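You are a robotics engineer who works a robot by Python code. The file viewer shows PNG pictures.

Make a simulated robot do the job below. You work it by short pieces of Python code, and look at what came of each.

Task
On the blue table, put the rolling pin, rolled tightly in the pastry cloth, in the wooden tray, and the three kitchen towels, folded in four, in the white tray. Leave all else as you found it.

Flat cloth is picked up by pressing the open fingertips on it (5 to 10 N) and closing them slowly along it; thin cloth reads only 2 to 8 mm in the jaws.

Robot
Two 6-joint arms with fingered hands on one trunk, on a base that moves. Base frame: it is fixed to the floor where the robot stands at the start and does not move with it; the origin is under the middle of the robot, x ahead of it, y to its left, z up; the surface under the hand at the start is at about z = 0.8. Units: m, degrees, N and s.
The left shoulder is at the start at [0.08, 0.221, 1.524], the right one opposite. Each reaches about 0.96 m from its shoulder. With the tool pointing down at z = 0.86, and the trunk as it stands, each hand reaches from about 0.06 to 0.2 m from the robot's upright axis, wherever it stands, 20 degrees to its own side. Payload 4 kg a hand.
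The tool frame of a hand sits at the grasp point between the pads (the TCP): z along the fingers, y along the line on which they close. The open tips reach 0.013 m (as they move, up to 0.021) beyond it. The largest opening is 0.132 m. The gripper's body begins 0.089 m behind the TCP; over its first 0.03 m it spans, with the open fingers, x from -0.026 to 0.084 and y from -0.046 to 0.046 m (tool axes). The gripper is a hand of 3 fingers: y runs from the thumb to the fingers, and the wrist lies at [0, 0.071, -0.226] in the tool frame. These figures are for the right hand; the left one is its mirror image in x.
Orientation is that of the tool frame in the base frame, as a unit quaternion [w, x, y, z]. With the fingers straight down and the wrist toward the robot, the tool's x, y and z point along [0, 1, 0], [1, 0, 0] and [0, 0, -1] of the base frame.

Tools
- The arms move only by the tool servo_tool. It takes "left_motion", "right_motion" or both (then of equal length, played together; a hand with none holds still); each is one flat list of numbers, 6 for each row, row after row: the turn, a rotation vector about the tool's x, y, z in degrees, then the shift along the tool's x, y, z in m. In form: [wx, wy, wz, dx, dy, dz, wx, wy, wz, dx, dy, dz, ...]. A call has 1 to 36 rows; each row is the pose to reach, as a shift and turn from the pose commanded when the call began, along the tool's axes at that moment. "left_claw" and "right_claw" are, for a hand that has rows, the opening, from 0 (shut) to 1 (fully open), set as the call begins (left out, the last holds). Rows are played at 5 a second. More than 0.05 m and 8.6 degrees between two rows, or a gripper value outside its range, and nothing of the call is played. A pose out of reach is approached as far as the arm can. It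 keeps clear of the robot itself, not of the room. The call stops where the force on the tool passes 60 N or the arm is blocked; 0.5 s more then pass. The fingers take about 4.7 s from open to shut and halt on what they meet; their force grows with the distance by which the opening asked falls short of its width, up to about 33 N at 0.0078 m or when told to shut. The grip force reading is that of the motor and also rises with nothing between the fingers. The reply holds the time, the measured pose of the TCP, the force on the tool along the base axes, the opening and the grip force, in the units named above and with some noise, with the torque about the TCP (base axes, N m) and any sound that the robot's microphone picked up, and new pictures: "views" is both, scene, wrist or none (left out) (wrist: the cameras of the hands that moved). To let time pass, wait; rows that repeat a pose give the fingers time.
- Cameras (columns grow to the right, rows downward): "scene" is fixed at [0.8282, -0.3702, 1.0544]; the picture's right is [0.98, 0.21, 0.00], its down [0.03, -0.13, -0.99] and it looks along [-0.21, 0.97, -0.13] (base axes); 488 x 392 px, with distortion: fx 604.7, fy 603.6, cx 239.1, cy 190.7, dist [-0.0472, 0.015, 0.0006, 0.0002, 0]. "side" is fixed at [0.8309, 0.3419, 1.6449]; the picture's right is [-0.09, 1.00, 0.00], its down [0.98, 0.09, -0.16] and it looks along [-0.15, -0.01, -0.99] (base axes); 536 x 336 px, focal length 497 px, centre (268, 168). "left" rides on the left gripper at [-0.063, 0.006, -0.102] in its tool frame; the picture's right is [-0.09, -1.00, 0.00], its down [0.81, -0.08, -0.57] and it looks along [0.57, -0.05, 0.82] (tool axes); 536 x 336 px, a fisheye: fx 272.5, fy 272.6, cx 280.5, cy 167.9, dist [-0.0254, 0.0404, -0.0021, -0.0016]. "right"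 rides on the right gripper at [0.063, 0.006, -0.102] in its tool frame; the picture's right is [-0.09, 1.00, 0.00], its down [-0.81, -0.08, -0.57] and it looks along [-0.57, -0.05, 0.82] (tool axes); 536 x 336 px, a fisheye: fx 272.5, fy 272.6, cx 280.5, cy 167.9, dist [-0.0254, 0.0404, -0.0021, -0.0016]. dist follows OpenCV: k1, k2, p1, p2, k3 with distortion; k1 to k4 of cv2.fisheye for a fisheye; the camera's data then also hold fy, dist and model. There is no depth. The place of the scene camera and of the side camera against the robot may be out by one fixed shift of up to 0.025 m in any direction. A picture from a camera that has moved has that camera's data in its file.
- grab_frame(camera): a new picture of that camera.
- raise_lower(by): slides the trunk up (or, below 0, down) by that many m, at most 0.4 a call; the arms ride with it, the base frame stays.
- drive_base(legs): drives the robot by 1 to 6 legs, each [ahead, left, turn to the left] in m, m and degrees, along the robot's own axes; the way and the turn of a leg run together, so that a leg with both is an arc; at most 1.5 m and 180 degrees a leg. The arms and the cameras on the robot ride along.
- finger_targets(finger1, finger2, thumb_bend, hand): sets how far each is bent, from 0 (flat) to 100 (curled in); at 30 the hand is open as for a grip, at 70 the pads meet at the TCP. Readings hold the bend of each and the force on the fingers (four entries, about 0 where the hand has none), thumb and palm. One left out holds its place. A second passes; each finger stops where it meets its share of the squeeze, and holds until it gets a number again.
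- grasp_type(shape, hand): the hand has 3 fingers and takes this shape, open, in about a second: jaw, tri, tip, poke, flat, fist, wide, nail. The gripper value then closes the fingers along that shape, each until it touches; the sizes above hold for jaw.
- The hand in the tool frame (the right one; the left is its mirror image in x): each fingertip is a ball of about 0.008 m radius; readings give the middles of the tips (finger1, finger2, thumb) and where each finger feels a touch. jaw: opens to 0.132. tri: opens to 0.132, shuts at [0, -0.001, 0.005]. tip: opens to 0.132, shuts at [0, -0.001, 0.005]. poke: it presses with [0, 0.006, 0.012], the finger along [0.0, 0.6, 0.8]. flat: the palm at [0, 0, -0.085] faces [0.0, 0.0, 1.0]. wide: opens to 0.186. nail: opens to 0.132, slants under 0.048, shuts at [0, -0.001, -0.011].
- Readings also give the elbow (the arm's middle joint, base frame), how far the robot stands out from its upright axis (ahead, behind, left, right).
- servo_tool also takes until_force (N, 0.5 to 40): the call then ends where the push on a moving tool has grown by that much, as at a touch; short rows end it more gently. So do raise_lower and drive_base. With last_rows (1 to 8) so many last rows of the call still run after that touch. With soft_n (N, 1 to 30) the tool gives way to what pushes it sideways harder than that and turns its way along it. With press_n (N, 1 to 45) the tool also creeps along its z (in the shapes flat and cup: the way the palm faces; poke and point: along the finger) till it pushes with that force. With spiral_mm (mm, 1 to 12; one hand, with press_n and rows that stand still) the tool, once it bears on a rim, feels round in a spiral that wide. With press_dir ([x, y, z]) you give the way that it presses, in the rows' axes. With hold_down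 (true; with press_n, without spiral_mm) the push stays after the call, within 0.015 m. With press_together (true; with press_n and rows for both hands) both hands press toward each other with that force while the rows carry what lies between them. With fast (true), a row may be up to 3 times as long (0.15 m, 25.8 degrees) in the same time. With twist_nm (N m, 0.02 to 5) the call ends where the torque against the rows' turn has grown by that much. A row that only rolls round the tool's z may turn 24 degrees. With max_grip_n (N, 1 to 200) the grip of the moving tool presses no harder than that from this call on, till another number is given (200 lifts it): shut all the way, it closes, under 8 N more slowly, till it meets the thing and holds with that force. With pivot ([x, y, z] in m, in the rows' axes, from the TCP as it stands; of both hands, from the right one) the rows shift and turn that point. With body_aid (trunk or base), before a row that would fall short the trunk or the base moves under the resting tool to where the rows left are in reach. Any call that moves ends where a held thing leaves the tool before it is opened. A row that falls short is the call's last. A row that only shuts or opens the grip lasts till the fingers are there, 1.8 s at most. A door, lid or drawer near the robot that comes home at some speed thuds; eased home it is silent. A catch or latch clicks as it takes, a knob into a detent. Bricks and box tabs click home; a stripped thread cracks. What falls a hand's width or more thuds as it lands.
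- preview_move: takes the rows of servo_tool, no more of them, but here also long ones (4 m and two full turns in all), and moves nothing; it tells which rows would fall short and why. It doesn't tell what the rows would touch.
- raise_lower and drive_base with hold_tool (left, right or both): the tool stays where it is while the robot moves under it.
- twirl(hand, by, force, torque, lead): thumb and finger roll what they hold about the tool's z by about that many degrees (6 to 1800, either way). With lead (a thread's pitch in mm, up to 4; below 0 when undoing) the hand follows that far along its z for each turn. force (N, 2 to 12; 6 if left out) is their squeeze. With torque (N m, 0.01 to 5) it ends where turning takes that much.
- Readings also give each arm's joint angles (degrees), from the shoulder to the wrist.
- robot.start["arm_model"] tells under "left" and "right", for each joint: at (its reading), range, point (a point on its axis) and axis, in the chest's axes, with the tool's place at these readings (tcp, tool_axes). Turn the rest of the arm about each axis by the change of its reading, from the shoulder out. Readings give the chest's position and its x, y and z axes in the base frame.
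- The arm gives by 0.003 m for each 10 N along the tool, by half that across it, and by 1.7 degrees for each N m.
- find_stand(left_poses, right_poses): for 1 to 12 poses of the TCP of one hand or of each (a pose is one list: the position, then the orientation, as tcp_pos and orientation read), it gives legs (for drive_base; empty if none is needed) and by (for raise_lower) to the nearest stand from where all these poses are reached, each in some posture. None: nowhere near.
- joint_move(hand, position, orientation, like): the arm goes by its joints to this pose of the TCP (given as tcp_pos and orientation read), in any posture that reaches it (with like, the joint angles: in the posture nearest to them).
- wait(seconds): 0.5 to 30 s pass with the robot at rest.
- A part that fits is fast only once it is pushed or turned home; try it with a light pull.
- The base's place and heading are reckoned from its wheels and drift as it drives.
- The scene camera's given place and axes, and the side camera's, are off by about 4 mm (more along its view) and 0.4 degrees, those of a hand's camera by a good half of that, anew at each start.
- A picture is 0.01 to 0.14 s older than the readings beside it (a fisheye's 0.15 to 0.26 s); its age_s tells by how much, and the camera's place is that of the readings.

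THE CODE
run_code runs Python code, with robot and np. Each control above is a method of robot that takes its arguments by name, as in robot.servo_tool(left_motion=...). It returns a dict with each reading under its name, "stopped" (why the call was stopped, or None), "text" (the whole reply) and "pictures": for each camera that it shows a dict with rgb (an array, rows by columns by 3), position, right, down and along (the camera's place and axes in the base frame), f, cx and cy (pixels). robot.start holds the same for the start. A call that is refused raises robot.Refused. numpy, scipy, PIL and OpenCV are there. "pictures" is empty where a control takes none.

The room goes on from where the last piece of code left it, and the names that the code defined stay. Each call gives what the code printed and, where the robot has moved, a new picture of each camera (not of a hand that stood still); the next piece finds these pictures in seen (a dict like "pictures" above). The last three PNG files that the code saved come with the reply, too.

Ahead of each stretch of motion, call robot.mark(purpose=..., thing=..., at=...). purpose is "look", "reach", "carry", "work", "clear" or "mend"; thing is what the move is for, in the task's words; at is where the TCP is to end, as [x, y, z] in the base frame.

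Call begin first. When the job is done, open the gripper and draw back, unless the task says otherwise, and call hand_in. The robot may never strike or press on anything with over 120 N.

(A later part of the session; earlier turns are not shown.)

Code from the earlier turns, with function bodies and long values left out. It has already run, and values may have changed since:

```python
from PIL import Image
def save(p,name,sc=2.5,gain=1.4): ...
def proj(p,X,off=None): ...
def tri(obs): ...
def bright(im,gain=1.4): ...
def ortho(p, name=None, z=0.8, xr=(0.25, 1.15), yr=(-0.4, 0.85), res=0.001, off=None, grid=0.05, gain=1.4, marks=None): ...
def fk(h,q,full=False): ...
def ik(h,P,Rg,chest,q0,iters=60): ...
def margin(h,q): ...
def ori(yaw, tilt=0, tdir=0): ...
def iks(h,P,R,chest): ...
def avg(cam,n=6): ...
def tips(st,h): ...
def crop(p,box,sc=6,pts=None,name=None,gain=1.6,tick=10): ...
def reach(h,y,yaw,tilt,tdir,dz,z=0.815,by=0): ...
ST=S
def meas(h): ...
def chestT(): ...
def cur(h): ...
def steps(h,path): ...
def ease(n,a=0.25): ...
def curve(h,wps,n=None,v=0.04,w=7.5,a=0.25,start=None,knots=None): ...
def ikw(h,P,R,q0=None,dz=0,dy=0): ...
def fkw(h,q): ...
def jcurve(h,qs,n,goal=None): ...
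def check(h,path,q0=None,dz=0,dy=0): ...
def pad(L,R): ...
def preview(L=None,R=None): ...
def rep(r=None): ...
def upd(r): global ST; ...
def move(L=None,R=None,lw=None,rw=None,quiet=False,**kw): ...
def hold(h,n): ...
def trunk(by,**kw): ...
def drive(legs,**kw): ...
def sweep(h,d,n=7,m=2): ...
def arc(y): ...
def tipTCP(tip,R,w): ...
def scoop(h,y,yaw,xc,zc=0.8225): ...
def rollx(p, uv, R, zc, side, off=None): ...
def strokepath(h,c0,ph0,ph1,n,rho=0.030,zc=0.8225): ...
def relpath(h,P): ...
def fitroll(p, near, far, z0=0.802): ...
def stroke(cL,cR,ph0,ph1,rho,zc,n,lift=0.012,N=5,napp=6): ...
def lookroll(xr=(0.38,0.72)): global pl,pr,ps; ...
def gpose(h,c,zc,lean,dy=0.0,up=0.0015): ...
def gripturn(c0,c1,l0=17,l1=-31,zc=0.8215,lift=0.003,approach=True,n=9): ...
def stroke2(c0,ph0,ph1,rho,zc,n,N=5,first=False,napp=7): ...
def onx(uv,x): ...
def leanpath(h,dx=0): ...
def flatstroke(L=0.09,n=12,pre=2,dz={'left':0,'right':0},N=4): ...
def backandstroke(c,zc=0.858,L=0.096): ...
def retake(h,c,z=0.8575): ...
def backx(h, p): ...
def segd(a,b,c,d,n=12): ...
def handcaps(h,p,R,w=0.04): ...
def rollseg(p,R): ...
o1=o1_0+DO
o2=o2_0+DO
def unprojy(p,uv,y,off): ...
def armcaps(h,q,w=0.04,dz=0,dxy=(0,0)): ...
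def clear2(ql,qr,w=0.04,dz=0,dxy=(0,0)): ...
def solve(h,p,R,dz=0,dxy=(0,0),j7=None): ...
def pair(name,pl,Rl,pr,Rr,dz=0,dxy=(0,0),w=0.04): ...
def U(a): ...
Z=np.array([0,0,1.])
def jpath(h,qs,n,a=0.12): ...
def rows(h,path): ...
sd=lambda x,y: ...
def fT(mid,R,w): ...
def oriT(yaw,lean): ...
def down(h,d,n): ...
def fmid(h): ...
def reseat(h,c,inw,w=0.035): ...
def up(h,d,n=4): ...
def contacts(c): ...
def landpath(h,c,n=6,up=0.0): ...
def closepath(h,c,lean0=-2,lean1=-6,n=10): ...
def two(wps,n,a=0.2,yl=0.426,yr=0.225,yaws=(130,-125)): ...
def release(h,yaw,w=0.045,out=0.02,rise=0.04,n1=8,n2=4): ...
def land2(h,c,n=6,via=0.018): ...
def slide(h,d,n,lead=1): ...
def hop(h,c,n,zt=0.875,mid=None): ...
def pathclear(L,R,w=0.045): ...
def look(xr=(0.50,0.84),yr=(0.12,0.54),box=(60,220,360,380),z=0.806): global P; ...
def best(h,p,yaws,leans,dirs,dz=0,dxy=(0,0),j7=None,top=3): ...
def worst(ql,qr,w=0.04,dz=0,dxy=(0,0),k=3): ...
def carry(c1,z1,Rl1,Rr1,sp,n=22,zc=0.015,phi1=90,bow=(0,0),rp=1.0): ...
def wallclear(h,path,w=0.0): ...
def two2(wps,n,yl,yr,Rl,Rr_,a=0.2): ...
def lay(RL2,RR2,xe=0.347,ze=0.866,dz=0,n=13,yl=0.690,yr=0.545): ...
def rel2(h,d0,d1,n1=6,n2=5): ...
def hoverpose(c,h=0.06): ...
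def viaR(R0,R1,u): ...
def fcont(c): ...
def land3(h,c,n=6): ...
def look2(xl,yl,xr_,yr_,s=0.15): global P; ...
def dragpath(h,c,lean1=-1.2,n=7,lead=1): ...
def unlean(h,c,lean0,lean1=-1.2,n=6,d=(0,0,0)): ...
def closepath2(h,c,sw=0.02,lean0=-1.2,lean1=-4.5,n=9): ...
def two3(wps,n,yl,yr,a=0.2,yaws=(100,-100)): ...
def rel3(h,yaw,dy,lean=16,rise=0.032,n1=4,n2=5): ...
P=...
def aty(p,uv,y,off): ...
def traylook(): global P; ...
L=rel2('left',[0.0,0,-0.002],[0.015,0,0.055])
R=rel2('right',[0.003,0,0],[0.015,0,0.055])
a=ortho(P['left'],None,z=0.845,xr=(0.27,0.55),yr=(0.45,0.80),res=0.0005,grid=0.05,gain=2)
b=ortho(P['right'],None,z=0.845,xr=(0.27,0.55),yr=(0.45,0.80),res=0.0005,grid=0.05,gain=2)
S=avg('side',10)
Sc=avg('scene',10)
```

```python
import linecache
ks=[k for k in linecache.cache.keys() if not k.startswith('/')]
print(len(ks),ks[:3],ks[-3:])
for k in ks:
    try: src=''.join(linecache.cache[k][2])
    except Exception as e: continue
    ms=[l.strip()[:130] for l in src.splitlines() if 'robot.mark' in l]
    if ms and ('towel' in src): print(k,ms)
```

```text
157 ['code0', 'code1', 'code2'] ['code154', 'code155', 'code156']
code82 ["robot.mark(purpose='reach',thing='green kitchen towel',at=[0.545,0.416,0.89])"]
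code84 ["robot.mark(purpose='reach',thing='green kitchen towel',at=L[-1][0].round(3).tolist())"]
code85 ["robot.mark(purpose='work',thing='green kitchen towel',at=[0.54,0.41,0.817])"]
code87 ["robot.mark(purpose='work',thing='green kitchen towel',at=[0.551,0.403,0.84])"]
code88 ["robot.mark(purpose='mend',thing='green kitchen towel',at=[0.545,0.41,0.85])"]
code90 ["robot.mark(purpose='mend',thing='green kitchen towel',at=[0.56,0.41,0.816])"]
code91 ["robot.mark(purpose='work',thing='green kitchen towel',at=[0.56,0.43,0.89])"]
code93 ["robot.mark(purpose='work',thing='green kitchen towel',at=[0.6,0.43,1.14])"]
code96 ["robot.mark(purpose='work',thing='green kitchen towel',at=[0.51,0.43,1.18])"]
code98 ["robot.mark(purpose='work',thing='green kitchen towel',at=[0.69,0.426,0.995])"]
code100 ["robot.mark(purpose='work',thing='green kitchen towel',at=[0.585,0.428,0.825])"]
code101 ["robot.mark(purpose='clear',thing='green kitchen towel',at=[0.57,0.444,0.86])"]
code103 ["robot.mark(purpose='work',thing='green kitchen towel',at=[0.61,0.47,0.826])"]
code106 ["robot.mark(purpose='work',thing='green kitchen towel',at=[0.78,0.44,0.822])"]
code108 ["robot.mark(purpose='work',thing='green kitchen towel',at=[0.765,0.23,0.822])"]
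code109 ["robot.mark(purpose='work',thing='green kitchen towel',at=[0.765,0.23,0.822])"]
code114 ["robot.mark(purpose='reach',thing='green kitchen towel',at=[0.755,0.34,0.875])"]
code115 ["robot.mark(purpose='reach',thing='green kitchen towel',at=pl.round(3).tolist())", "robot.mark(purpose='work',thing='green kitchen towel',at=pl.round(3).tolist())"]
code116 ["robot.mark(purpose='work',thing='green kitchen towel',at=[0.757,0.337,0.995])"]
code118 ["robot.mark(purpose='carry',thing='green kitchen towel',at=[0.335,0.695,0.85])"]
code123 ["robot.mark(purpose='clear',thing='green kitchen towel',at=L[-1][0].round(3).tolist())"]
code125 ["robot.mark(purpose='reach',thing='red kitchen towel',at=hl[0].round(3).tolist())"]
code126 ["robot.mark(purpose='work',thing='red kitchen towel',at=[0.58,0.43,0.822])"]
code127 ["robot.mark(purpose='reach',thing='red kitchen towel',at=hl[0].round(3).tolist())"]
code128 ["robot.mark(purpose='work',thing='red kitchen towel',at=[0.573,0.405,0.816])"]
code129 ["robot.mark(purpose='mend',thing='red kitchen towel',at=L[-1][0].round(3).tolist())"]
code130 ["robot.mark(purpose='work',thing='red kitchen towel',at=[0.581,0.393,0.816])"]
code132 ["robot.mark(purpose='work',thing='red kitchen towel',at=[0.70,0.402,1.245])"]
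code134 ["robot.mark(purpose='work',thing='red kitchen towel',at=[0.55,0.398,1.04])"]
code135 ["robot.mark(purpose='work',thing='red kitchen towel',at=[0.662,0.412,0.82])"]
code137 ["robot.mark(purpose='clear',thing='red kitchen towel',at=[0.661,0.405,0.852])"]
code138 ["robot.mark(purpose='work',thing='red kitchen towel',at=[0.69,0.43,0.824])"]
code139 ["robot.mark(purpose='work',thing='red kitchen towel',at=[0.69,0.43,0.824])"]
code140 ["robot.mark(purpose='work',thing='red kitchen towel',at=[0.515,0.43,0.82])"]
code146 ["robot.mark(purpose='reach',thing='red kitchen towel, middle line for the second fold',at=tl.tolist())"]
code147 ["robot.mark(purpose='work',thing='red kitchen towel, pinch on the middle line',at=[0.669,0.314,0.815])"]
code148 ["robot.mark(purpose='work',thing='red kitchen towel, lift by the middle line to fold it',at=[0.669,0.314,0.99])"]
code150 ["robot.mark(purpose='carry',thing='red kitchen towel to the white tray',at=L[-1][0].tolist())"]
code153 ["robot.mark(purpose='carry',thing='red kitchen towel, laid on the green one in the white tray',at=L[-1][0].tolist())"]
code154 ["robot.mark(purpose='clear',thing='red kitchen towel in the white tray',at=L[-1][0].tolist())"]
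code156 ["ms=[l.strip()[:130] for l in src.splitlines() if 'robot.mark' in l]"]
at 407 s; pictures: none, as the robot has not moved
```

```python
for dz in (0,-0.06,-0.12,-0.18):
    for lean in (15,25,35):
        Rl=oriT(160,lean); Rr=oriT(-150,lean)
        pair('dz%.2f l%d'%(dz,lean),(0.785,0.278,0.822),Rl,fT((0.787,0.118,0.811),Rr,0.04),Rr,dz=dz)
print(tri([(Sc,(321,307),o2),(S,tuple(proj(S,[0.785,0.263,0.812],o1)[0]),o1)]))
crop(S,(185,190,245,250),14,name='a.png',gain=2,tick=5)
```

```text
dz0.00 l15 L e0.026 m  8 [-18  50  10  24  -4 155] | R e0.041 m 19 [  0  45  21  51 -25 114] | clr 0.104 ymax 0.570
dz0.00 l25 L e0.016 m  0 [-18  48  10 164  -8  14] | R e0.020 m 24 [  2  40  26  80 -26  87] | clr 0.111 ymax 0.570
dz0.00 l35 L e0.019 m  0 [ -18   48    4   -5   24 -172] | R e0.021 m  5 [  3  47   7 119 -35  47] | clr 0.113 ymax 0.570
dz-0.06 l15 L e0.005 m  0 [-18  48  25   6 -18 172] | R e0.000 m 18 [  0  50  20  53 -31 112] | clr 0.087 ymax 0.570
dz-0.06 l25 L e0.000 m  3 [-18  38  39  10 -12 169] | R e0.000 m 35 [  2  39  37  64 -32 105] | clr 0.100 ymax 0.570
dz-0.06 l35 L e0.000 m 40 [-18  33  42  83  -2  96] | R e0.000 m 39 [  4  34  41  84 -32  87] | clr 0.106 ymax 0.570
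dz-0.12 l15 L e0.018 m  0 [-18  42  47   3 -34 172] | R e0.000 m 39 [  0  42  45  37 -43 133] | clr 0.088 ymax 0.570
dz-0.12 l25 L e0.011 m  0 [-18  34  55   5 -25 172] | R e0.000 m 48 [  2  36  54  49 -39 124] | clr 0.101 ymax 0.570
dz-0.12 l35 L e0.000 m  3 [-18  29  59  10 -13 169] | R e0.000 m 56 [  4  31  58  66 -36 109] | clr 0.106 ymax 0.570
dz-0.18 l15 L e0.022 m  0 [-18  41  58   3 -44 172] | R e0.000 m 31 [  0  42  57  31 -52 141] | clr 0.089 ymax 0.570
dz-0.18 l25 L e0.018 m  0 [-18  34  66   4 -35 172] | R e0.000 m 37 [  2  35  64  41 -47 135] | clr 0.101 ymax 0.570
dz-0.18 l35 L e0.009 m  0 [-18  29  70   6 -24 172] | R e0.000 m 48 [  4  30  69  54 -41 124] | clr 0.108 ymax 0.570
(array([0.78376426, 0.26560127, 0.83576066]), [np.float64(0.0026174141697124153), np.float64(0.0026174141697123576)])
at 407 s; pictures: a.png
```

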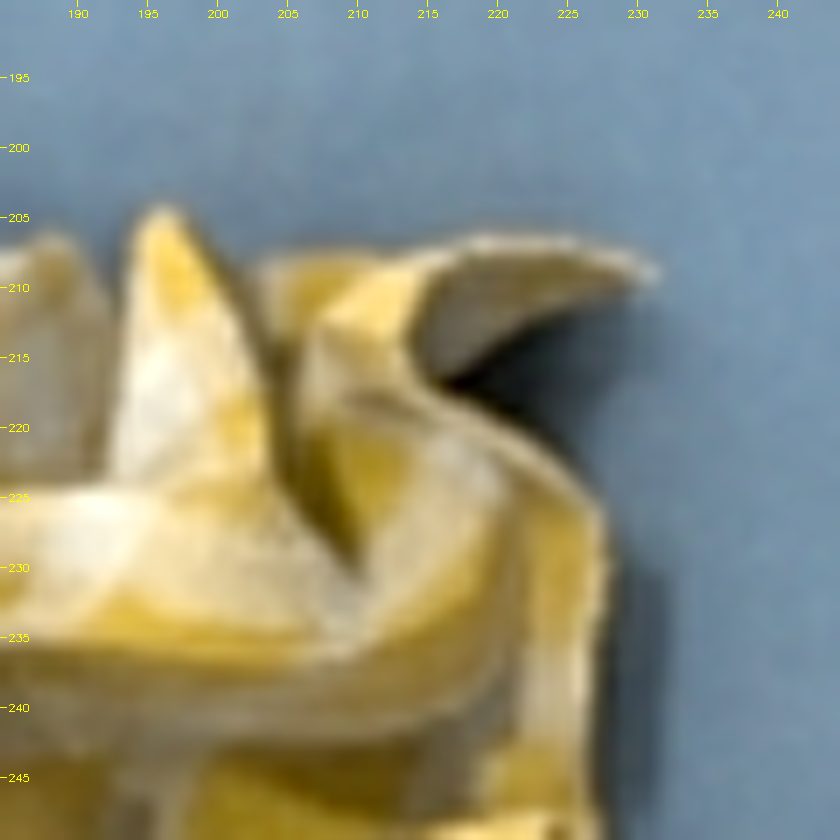

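```python
for dz in (-0.07,-0.10,-0.13):
    for (yl,tl_,td),(yr,lr) in zip(((140,20,-40),(145,25,-20),(150,25,-30),(150,20,0),(160,25,-30),(160,25,-50)),((-108,35),(-115,30),(-120,30),(-125,28),(-130,28),(-135,28))):
        Rl=ori(yl,tl_,td); Rr=oriT(yr,lr)
        pair('%.2f %d/%d/%d %d/%d'%(dz,yl,tl_,td,yr,lr),(0.783,0.276,0.822),Rl,fT((0.79,0.115,0.811),Rr,0.04),Rr,dz=dz)
```

```text
-0.07 140/20/-40 -108/35 L e0.000 m 28 [-13  45  30  54 -29 116] | R e0.053 m 25 [ 10  46  27  77 -75  76] | clr 0.081 ymax 0.570
-0.07 145/25/-20 -115/30 L e0.000 m 39 [-16  37  41  41 -20 127] | R e0.036 m 23 [  8  47  25  74 -66  79] | clr 0.075 ymax 0.570
-0.07 150/25/-30 -120/30 L e0.000 m 39 [-15  38  41  44 -20 132] | R e0.026 m 23 [  8  47  25  75 -62  80] | clr 0.084 ymax 0.570
-0.07 150/20/0 -125/28 L e0.000 m 12 [-19  41  37   7 -21 160] | R e0.018 m 23 [  7  47  25  74 -56  82] | clr 0.073 ymax 0.570
-0.07 160/25/-30 -130/28 L e0.000 m 12 [-16  37  42  22 -16 160] | R e0.009 m 16 [  6  50  18  79 -51  79] | clr 0.092 ymax 0.570
-0.07 160/25/-50 -135/28 L e0.000 m 26 [-14  41  36  42 -20 146] | R e0.000 m 17 [  5  49  19  80 -46  80] | clr 0.095 ymax 0.570
-0.10 140/20/-40 -108/35 L e0.000 m 39 [-13  42  41  44 -34 127] | R e0.039 m 28 [ 10  47  30  76 -76  79] | clr 0.078 ymax 0.570
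-0.10 145/25/-20 -115/30 L e0.000 m 34 [-16  36  50  32 -25 138] | R e0.023 m 23 [  8  50  25  73 -68  81] | clr 0.074 ymax 0.570
-0.10 150/25/-30 -120/30 L e0.000 m 29 [-15  36  49  33 -25 143] | R e0.011 m 24 [  7  49  26  75 -63  82] | clr 0.081 ymax 0.570
-0.10 150/20/0 -125/28 L e0.000 m 10 [-19  39  46   6 -28 162] | R e0.002 m 10 [  7  55  12  78 -56  77] | clr 0.072 ymax 0.570
-0.10 160/25/-30 -130/28 L e0.000 m  5 [-16  35  50  16 -22 167] | R e0.000 m 27 [  6  47  29  73 -54  88] | clr 0.091 ymax 0.570
-0.10 160/25/-50 -135/28 L e0.000 m 15 [-14  38  46  32 -26 157] | R e0.000 m 35 [  5  43  37  70 -49  95] | clr 0.095 ymax 0.570
-0.13 140/20/-40 -108/35 L e0.000 m 38 [-13  40  49  38 -39 134] | R e0.025 m 31 [  9  47  33  76 -77  82] | clr 0.075 ymax 0.570
-0.13 145/25/-20 -115/30 L e0.000 m 29 [-16  35  57  26 -30 143] | R e0.009 m 23 [  8  52  25  73 -69  83] | clr 0.073 ymax 0.570
-0.13 150/25/-30 -120/30 L e0.000 m 23 [-15  35  56  28 -30 149] | R e0.000 m 18 [  8  53  20  75 -64  81] | clr 0.082 ymax 0.570
-0.13 150/20/0 -125/28 L e0.000 m  9 [-19  38  53   5 -34 163] | R e0.000 m 31 [  7  47  33  70 -60  92] | clr 0.072 ymax 0.570
-0.13 160/25/-30 -130/28 L e0.000 m  2 [-16  34  57  13 -28 170] | R e0.000 m 38 [  6  43  40  67 -56  98] | clr 0.091 ymax 0.570
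-0.13 160/25/-50 -135/28 L e0.000 m  9 [-14  37  53  27 -31 163] | R e0.000 m 44 [  5  40  46  65 -52 103] | clr 0.095 ymax 0.570
at 407 s; pictures: none, as the robot has not moved
```

```python
C={'left':dict(mid=np.array([0.77,0.283,0.82]),yaw=150,w=0.024,lean=25),'right':dict(mid=np.array([0.789,0.1185,0.811]),yaw=-140,w=0.015,lean=28)}
hl=(np.array([0.773,0.282,0.822+0.05+0.07]),oriT(150,25)); hr=hoverpose(C['right'],0.05+0.07); hr=(hr[0]+[-0.012,-0.004,0],hr[1])
p0,R0=cur('left'); p1,R1=cur('right')
L=curve('left',[((p0+hl[0])/2+[0.0,0.0,0.03],viaR(R0,hl[1],0.5)),hl],n=22,a=0.2)
R=curve('right',[((p1+hr[0])/2+[-0.01,-0.02,0.03],viaR(R1,hr[1],0.5)),hr],n=22,a=0.2)
print(check('left',L),check('right',R),pathclear(L,R,0.024),steps('left',L),steps('right',R),wallclear('left',L,0.028)); t=preview(L,R); print(t[:600])
```

```text
err 0.0000 margin 14 q [-15, 33, 0, 58, 28, -30, 148] err 0.0000 margin 19 q [5, 34, 0, 55, 61, -49, 109] [0.023 0.029 0.039 0.052 0.066 0.08  0.093 0.094 0.096 0.097 0.099 0.101
 0.103 0.106 0.109 0.109 0.11  0.11  0.111 0.112 0.112 0.113] (np.float64(0.030679703167477278), np.float64(1.8184242564969282)) (np.float64(0.03284031739933115), np.float64(6.380673107691457)) 0.743
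every row is in reach
left fingertips at the last pose, as now bent (base frame): [[0.762, 0.301, 0.925], [0.75, 0.28, 0.924], [0.791, 0.27, 0.944]]
right fingertips at the last pose, as now bent (base frame): [[0.78, 0.102, 0.926], [0.764, 0.12, 0.926], [0.803, 0.137, 0.948]]
at 407 s; pictures: scene, side
```

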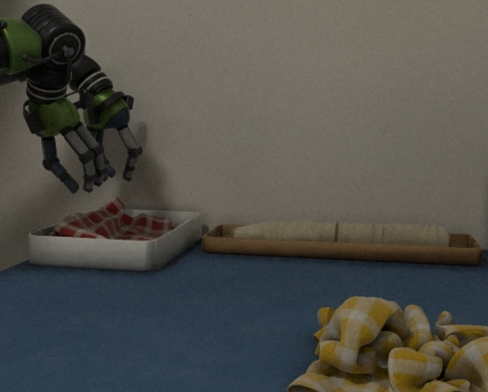

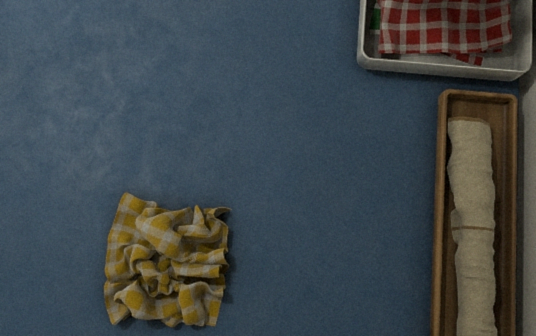

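```python
robot.mark(purpose='reach',thing='yellow kitchen towel, near corners',at=(hl[0]-0.07*Z).round(3).tolist())
move(L,R,lw=0.024,rw=0.015)
PH={c:avg(c,4) for c in ['left','right']}
trunk(-0.07)
P={c:avg(c,6) for c in ['left','right','scene','side']}
save(P['left'],'a.png',2.5,2); save(PH['left'],'b.png',2.5,2); save(P['right'],'c.png',2.5,2)
```

```text
t 412.6 stopped: None chest [0.006, 0.288, 1.443]
  left [0.7715, 0.2813, 0.9378] F [1.3, 0.6, 0.6] w 0.0241 grip 0.1 q [-15, 31, 0, 61, 26, -31, 151]
  right [0.7854, 0.1214, 0.9397] F [-1.4, 0.4, 0.6] w 0.0148 grip 0.0 q [6, 32, 0, 58, 60, -49, 110]
t 414.0 stopped: None chest [0.006, 0.288, 1.372]
  left [0.7719, 0.2818, 0.8689] F [2.2, 0.1, 1.2] w 0.0241 grip 0.1 q [-15, 31, 0, 61, 26, -31, 151]
  right [0.7858, 0.1224, 0.8703] F [-0.1, 0.2, 1.1] w 0.0148 grip 0.1 q [5, 32, 0, 58, 60, -49, 111]
at 414 s; pictures: scene, right, left, side, a.png, b.png, c.png
```

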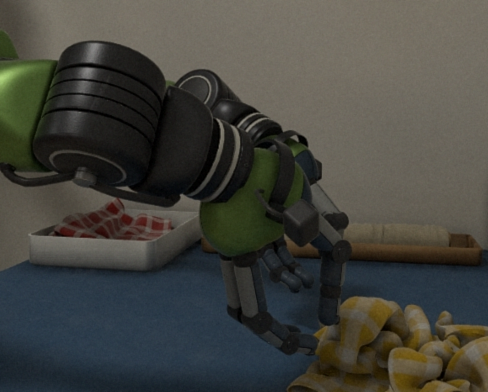

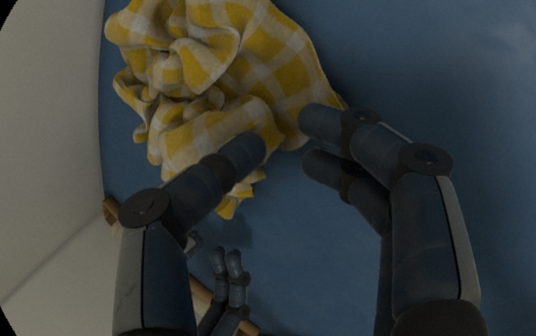

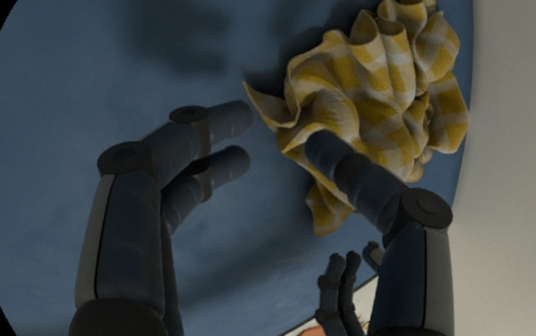

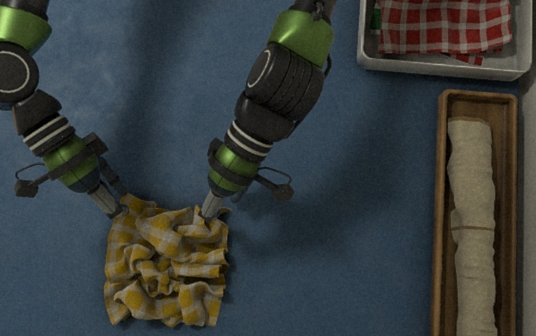

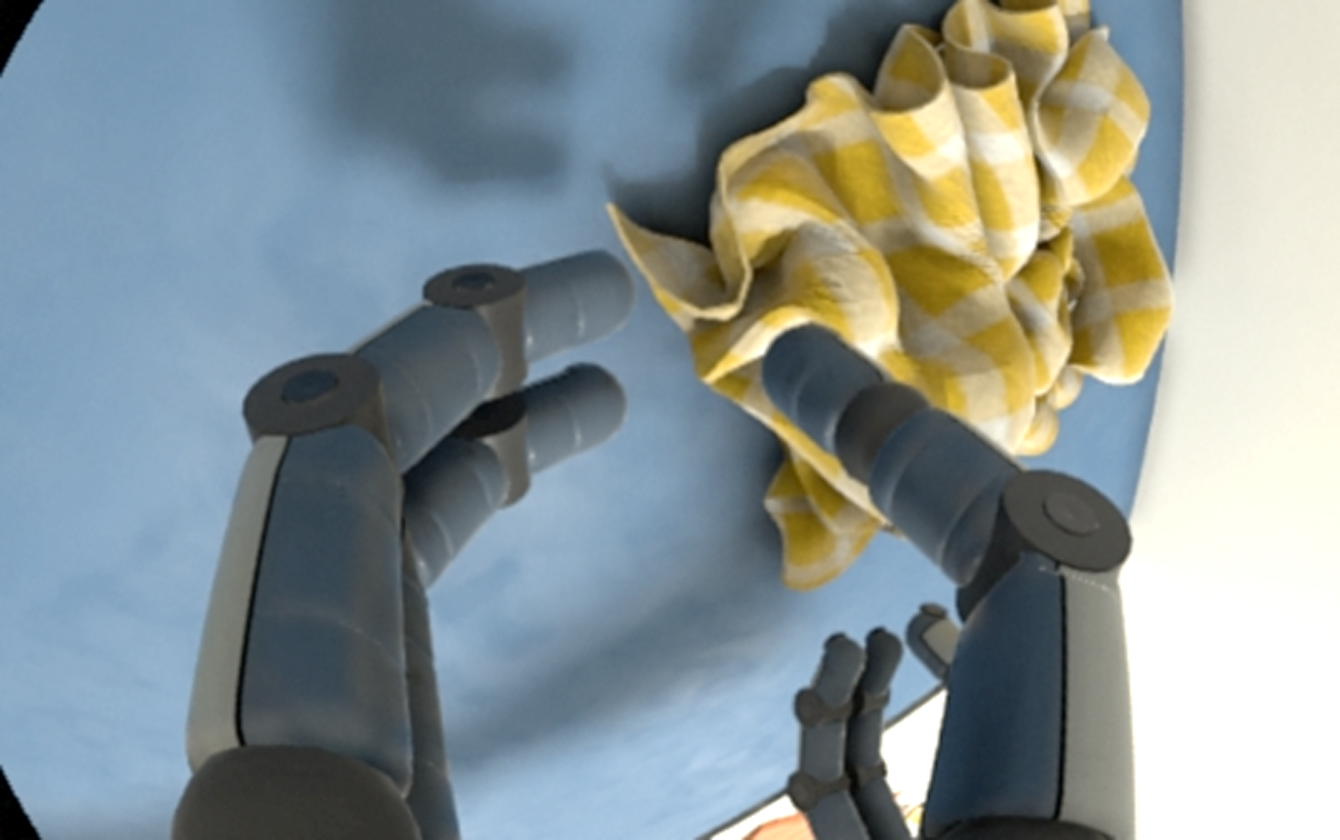

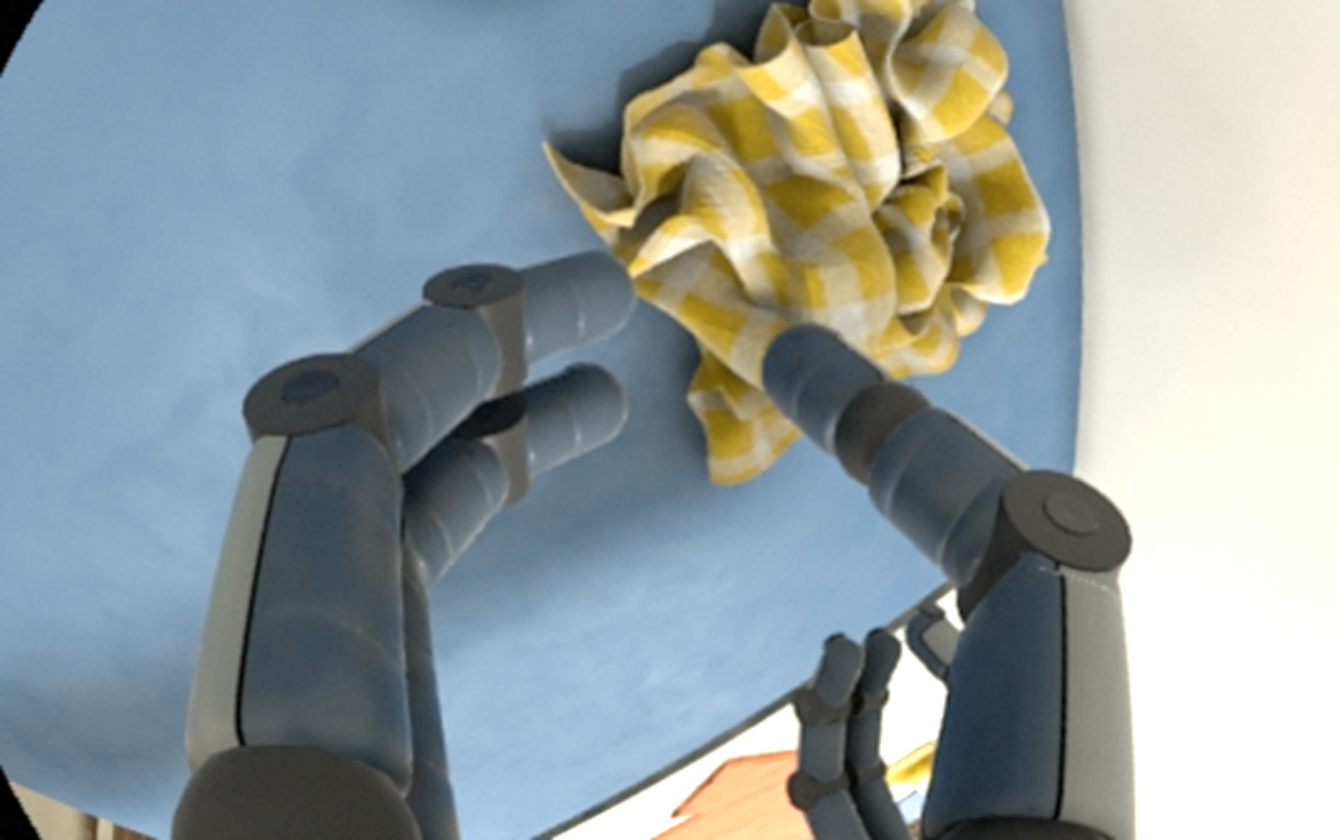

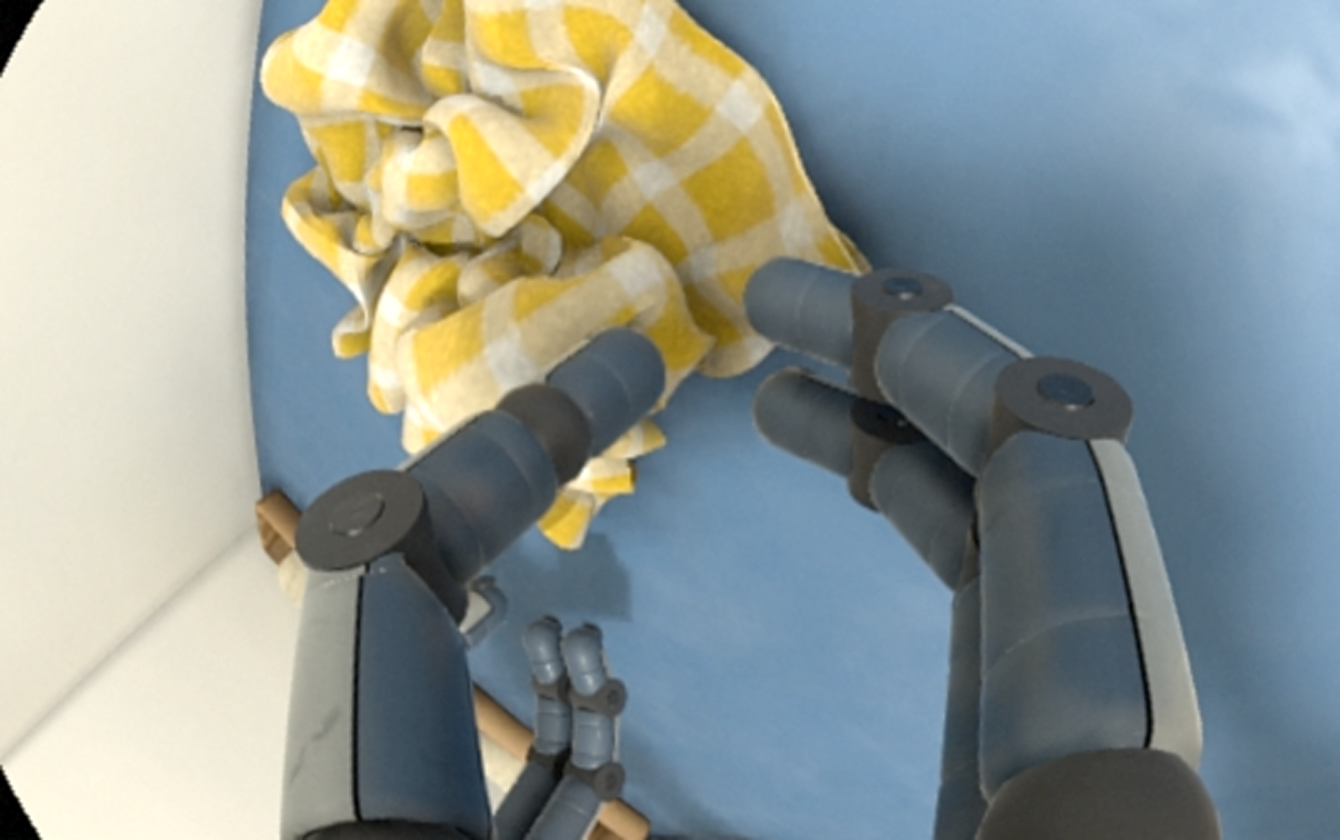

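```python
f=lambda u,v:((u+.5)/2.5-.5,(v+.5)/2.5-.5)
for nm,a,b,s in [('tip',f(608,203),f(544,141),(231.5,209)),('top1',f(655,292),f(584,208),(220,207)),('top2',f(690,317),f(607,225),(215,210)),('apex',f(741,308),f(632,222),(214.5,216)),('low',f(710,248),f(620,178),(217,216)),('side',f(725,160),f(627,110),(227,226))]:
    X,e=tri([(P['left'],a),(PH['left'],b),(S,s,o1)]); print(nm,X.round(4),np.round(e,4), tri([(P['left'],a),(PH['left'],b)])[0].round(4))
a=ortho(PH['right'],None,z=0.808,xr=(0.73,0.87),yr=(0.06,0.20),res=0.00025,grid=0.02,gain=2,marks=fcont(C['right']))
b=ortho(S,None,z=0.808,xr=(0.73,0.87),yr=(0.06,0.20),res=0.00025,grid=0.02,gain=2,marks=fcont(C['right']),off=o1)
Image.fromarray(np.hstack([a[:560,:560],b[:560,:560]])).save('a.png')
crop(P['left'],(220,50,340,170),8,name='b.png',gain=2,tick=10)
save(PH['right'],'c.png',2.5,2)
```

```text
tip [0.7798 0.2928 0.8039] [0.0011 0.0016 0.0019] [0.779  0.2987 0.8183]
top1 [0.7783 0.2738 0.8224] [0.0006 0.0008 0.0003] [0.7791 0.27   0.8153]
top2 [0.7826 0.2662 0.8273] [0.0008 0.0009 0.0016] [0.7822 0.2644 0.8249]
apex [0.7915 0.267  0.8361] [0.0005 0.0033 0.0029] [0.7897 0.2678 0.8385]
low [0.7948 0.2713 0.8147] [0.0019 0.0009 0.0025] [0.7949 0.2742 0.8189]
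side [0.8087 0.2895 0.8117] [0.0017 0.0017 0.0023] [0.806  0.2954 0.8242]
at 414 s; pictures: a.png, b.png, c.png
```

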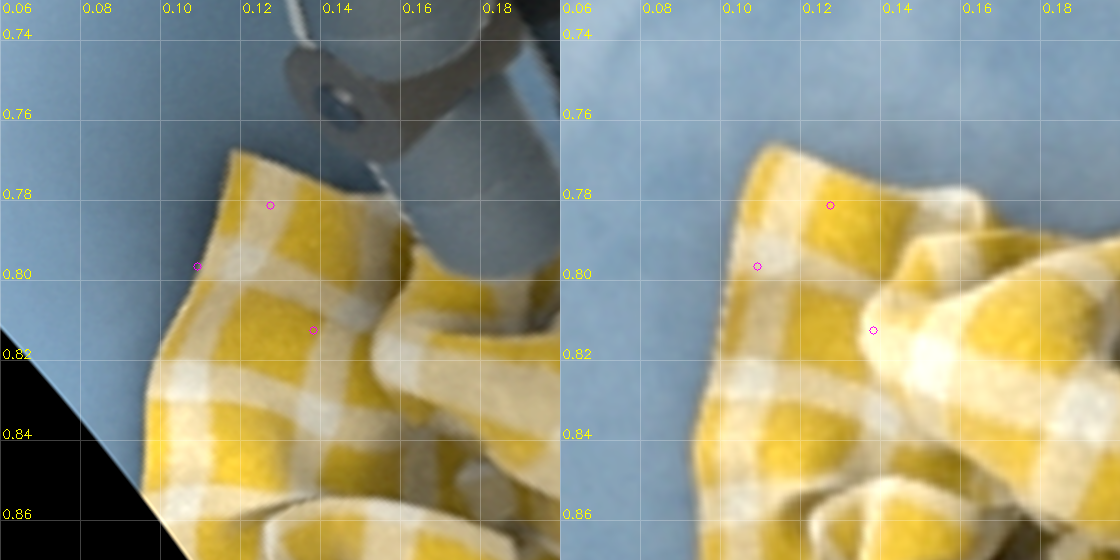

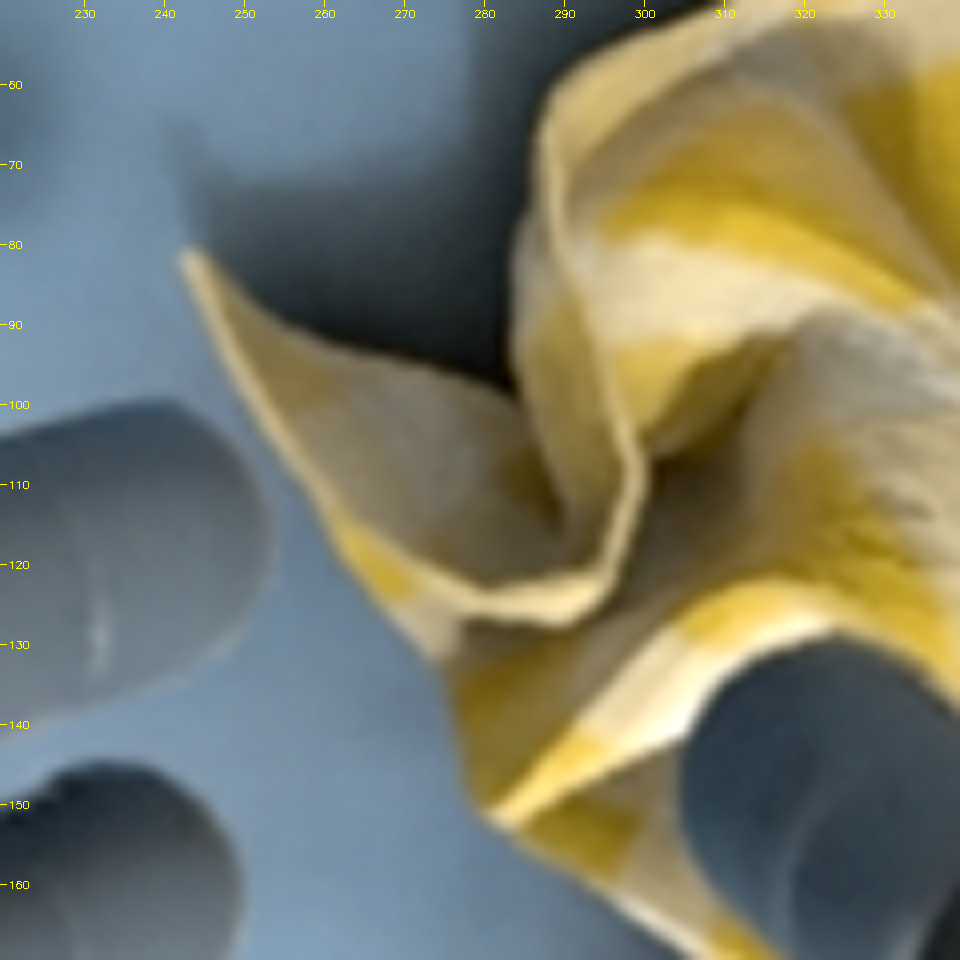

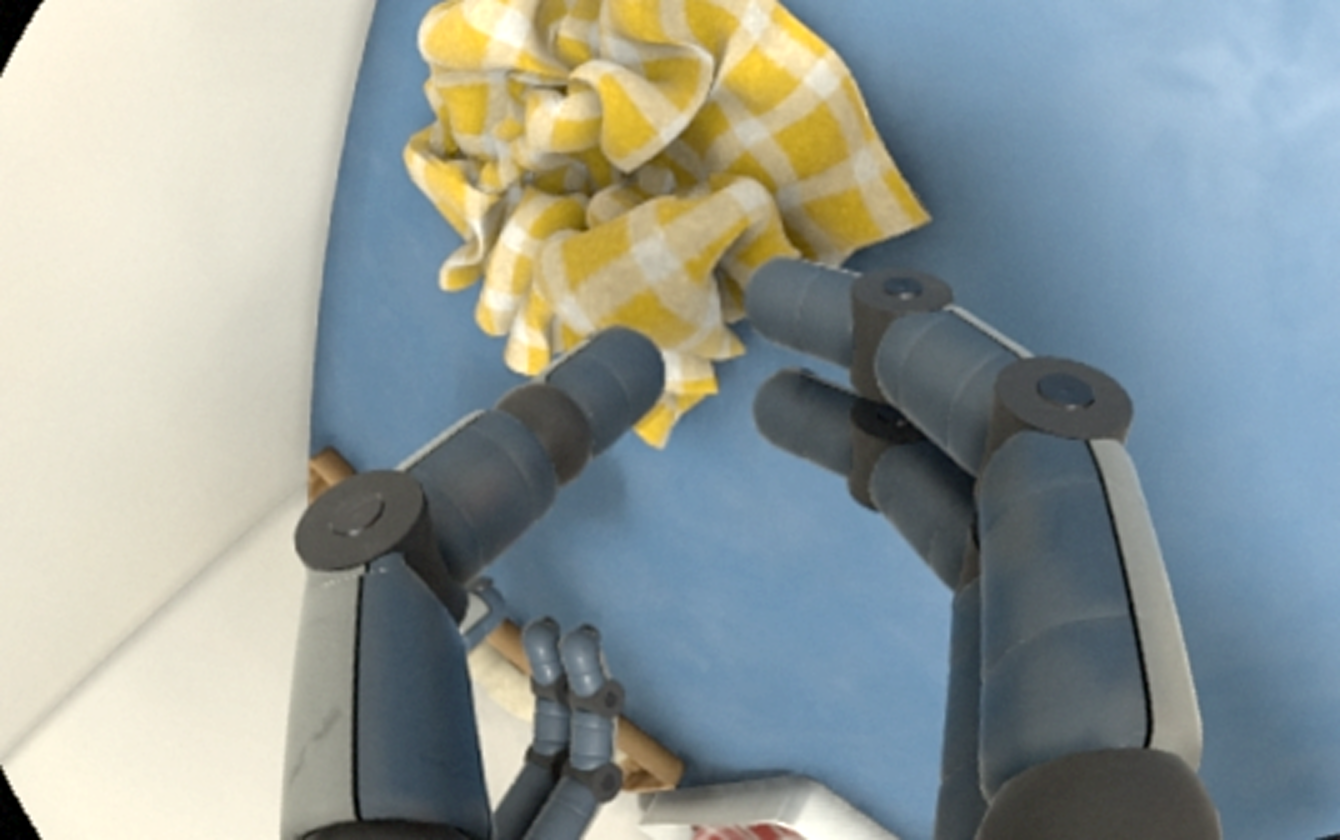

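```python
C['right']=dict(mid=np.array([0.789,0.120,0.8115]),yaw=-143,w=0.015,lean=24)
Rl=oriT(157,18); th=np.array([0.797,0.278,0]); tcp=th-Rl@np.array([0,-0.02,0.004]); tcp[2]=0.8112-(Rl@np.array([0,0.02,0.005]))[2]
print(tcp, tcp+Rl@np.array([0,-0.02,0.004]), tcp+Rl@np.array([0.012,0.02,0.005]), tcp+Rl@np.array([-0.012,0.02,0.005]))
L=curve('left',[(tcp+[-0.003,0.016,0.018],Rl),(tcp+[-0.001,0.013,0.002],Rl),(tcp,Rl)],n=9,knots=[0,0.45,0.72,1])
R=land3('right',C['right'],8)
print(check('left',L),check('right',R)); t=preview(L,R); print(t)
```

```text
[0.77835315 0.28591512 0.82213562] [0.797      0.278      0.82451174] [0.75757759 0.28169749 0.8112    ] [0.76695514 0.30378961 0.8112    ]
err 0.0001 margin 8 q [-17, 39, 0, 43, 14, -24, 164] err 0.0000 margin 37 q [3, 39, 0, 39, 63, -40, 103]
every row is in reach
left fingertips at the last pose, as now bent (base frame): [[0.767, 0.303, 0.811], [0.757, 0.281, 0.81], [0.797, 0.277, 0.824]]
right fingertips at the last pose, as now bent (base frame): [[0.796, 0.11, 0.812], [0.781, 0.129, 0.811], [0.811, 0.137, 0.825]]
at 414 s; pictures: scene, side
```

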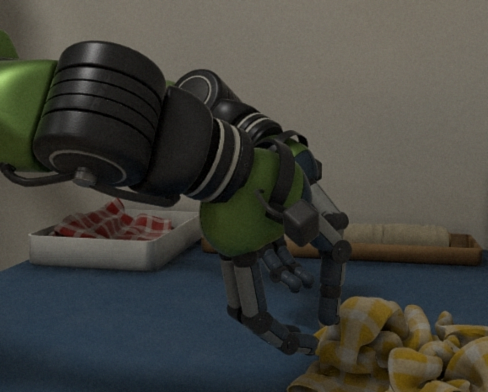

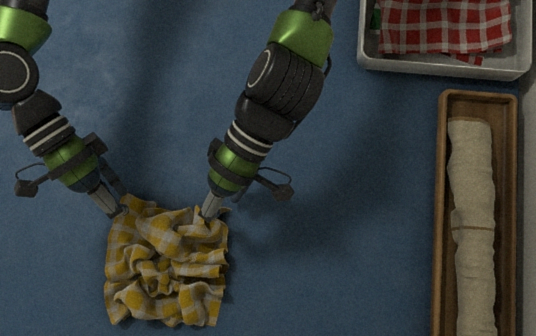

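```python
tcp[2]+=0.003; C['right']['mid'][2]=0.813
L=curve('left',[(tcp+[-0.003,0.016,0.018],Rl),(tcp+[-0.001,0.013,0.002],Rl),(tcp,Rl)],n=9,knots=[0,0.45,0.72,1])
R=land3('right',C['right'],8)
robot.mark(purpose='reach',thing='yellow kitchen towel, near corners',at=tcp.round(3).tolist())
move(L,R)
print(np.round(tips(ST,'left'),4),np.round(tips(ST,'right'),4))
def hands(name='a.png',box=(150,0,420,230),sc=3):
    global P
    P={c:avg(c,4) for c in ['left','right','scene','side']}
    f=lambda p:np.array(crop(p,box,sc,gain=2.2,tick=20))
    Image.fromarray(np.hstack([f(P['left']),f(P['right'])])).save(name)
hands()
```

```text
t 416.3 stopped: None chest [0.006, 0.288, 1.373]
  left [0.7783, 0.285, 0.8241] F [2.0, 0.1, 0.5] w 0.0241 grip 0.0 q [-17, 38, 0, 46, 13, -25, 165]
  right [0.7989, 0.1267, 0.8238] F [-0.5, -0.1, 2.2] w 0.015 grip 0.0 q [4, 38, 0, 42, 62, -41, 105]
[[0.7678 0.3038 0.8138]
 [0.7572 0.281  0.8126]
 [0.7976 0.2773 0.8273]] [[0.7966 0.1102 0.8129]
 [0.7827 0.1284 0.8135]
 [0.8117 0.136  0.8264]]
at 416 s; pictures: scene, right, left, side, a.png
```

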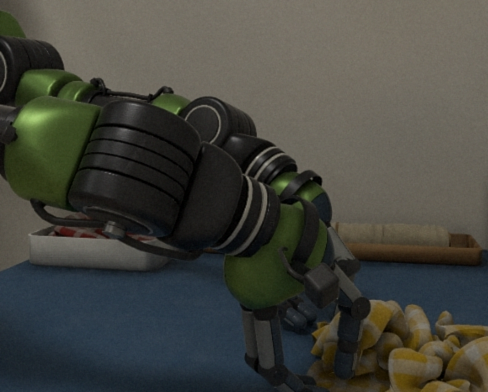

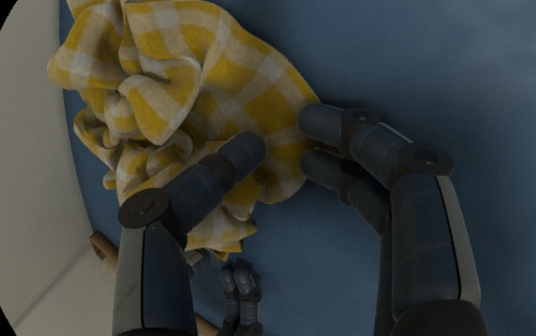

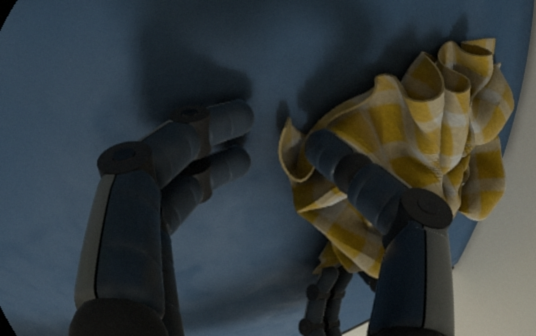

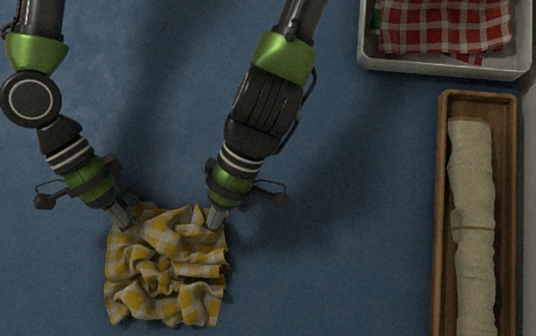

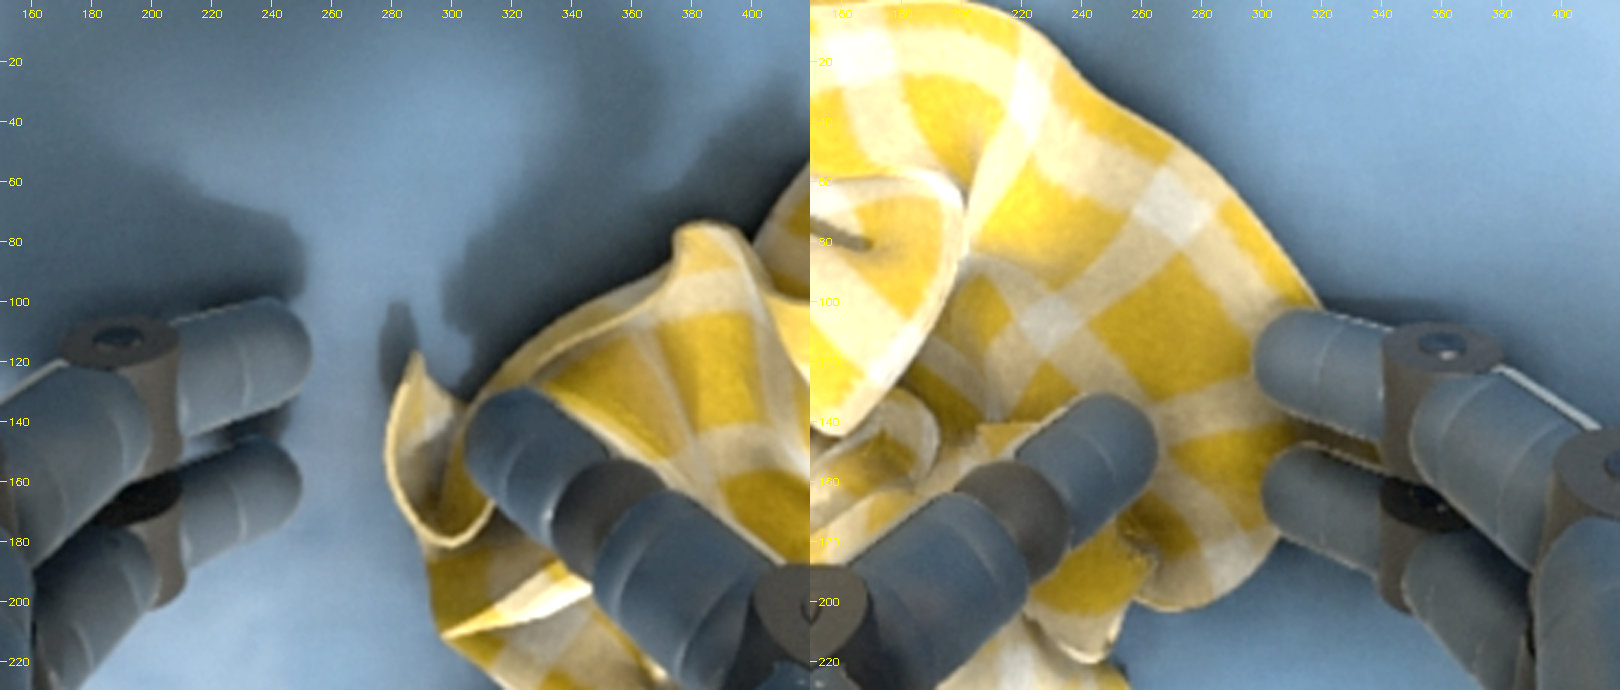

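```python
p,Rl=cur('left')
L=[(p+np.array([0,-0.003,-0.0055])*min(1,(i+1)/4),Rl) for i in range(6)]
robot.mark(purpose='work',thing='yellow kitchen towel, pinch the standing corner',at=L[-1][0].round(3).tolist())
move(L,None,lw=0)
print(np.round(tips(ST,'left'),4),ST['left_fingertips'],ST['left_bend'])
hands()
```

```text
t 418.2 stopped: None chest [0.006, 0.288, 1.373]
  left [0.778, 0.2825, 0.8185] F [0.9, 0.2, 0.9] w 0.0 grip 33.0 q [-17, 38, 0, 44, 13, -24, 165]
  right [0.7988, 0.1267, 0.8234] F [-0.7, 0.0, 1.1] w 0.0156 grip 0.1 q [4, 38, 0, 42, 62, -41, 105]
[[0.7815 0.294  0.8124]
 [0.771  0.2718 0.8127]
 [0.782  0.2817 0.8153]] [[-0.012, 0.0031, 0.0054], [0.0126, 0.0039, 0.0048], [-0.0008, -0.0028, 0.0043]] [71.0, 71.0, 70.0]
at 424 s; pictures: scene, left, side, a.png
```

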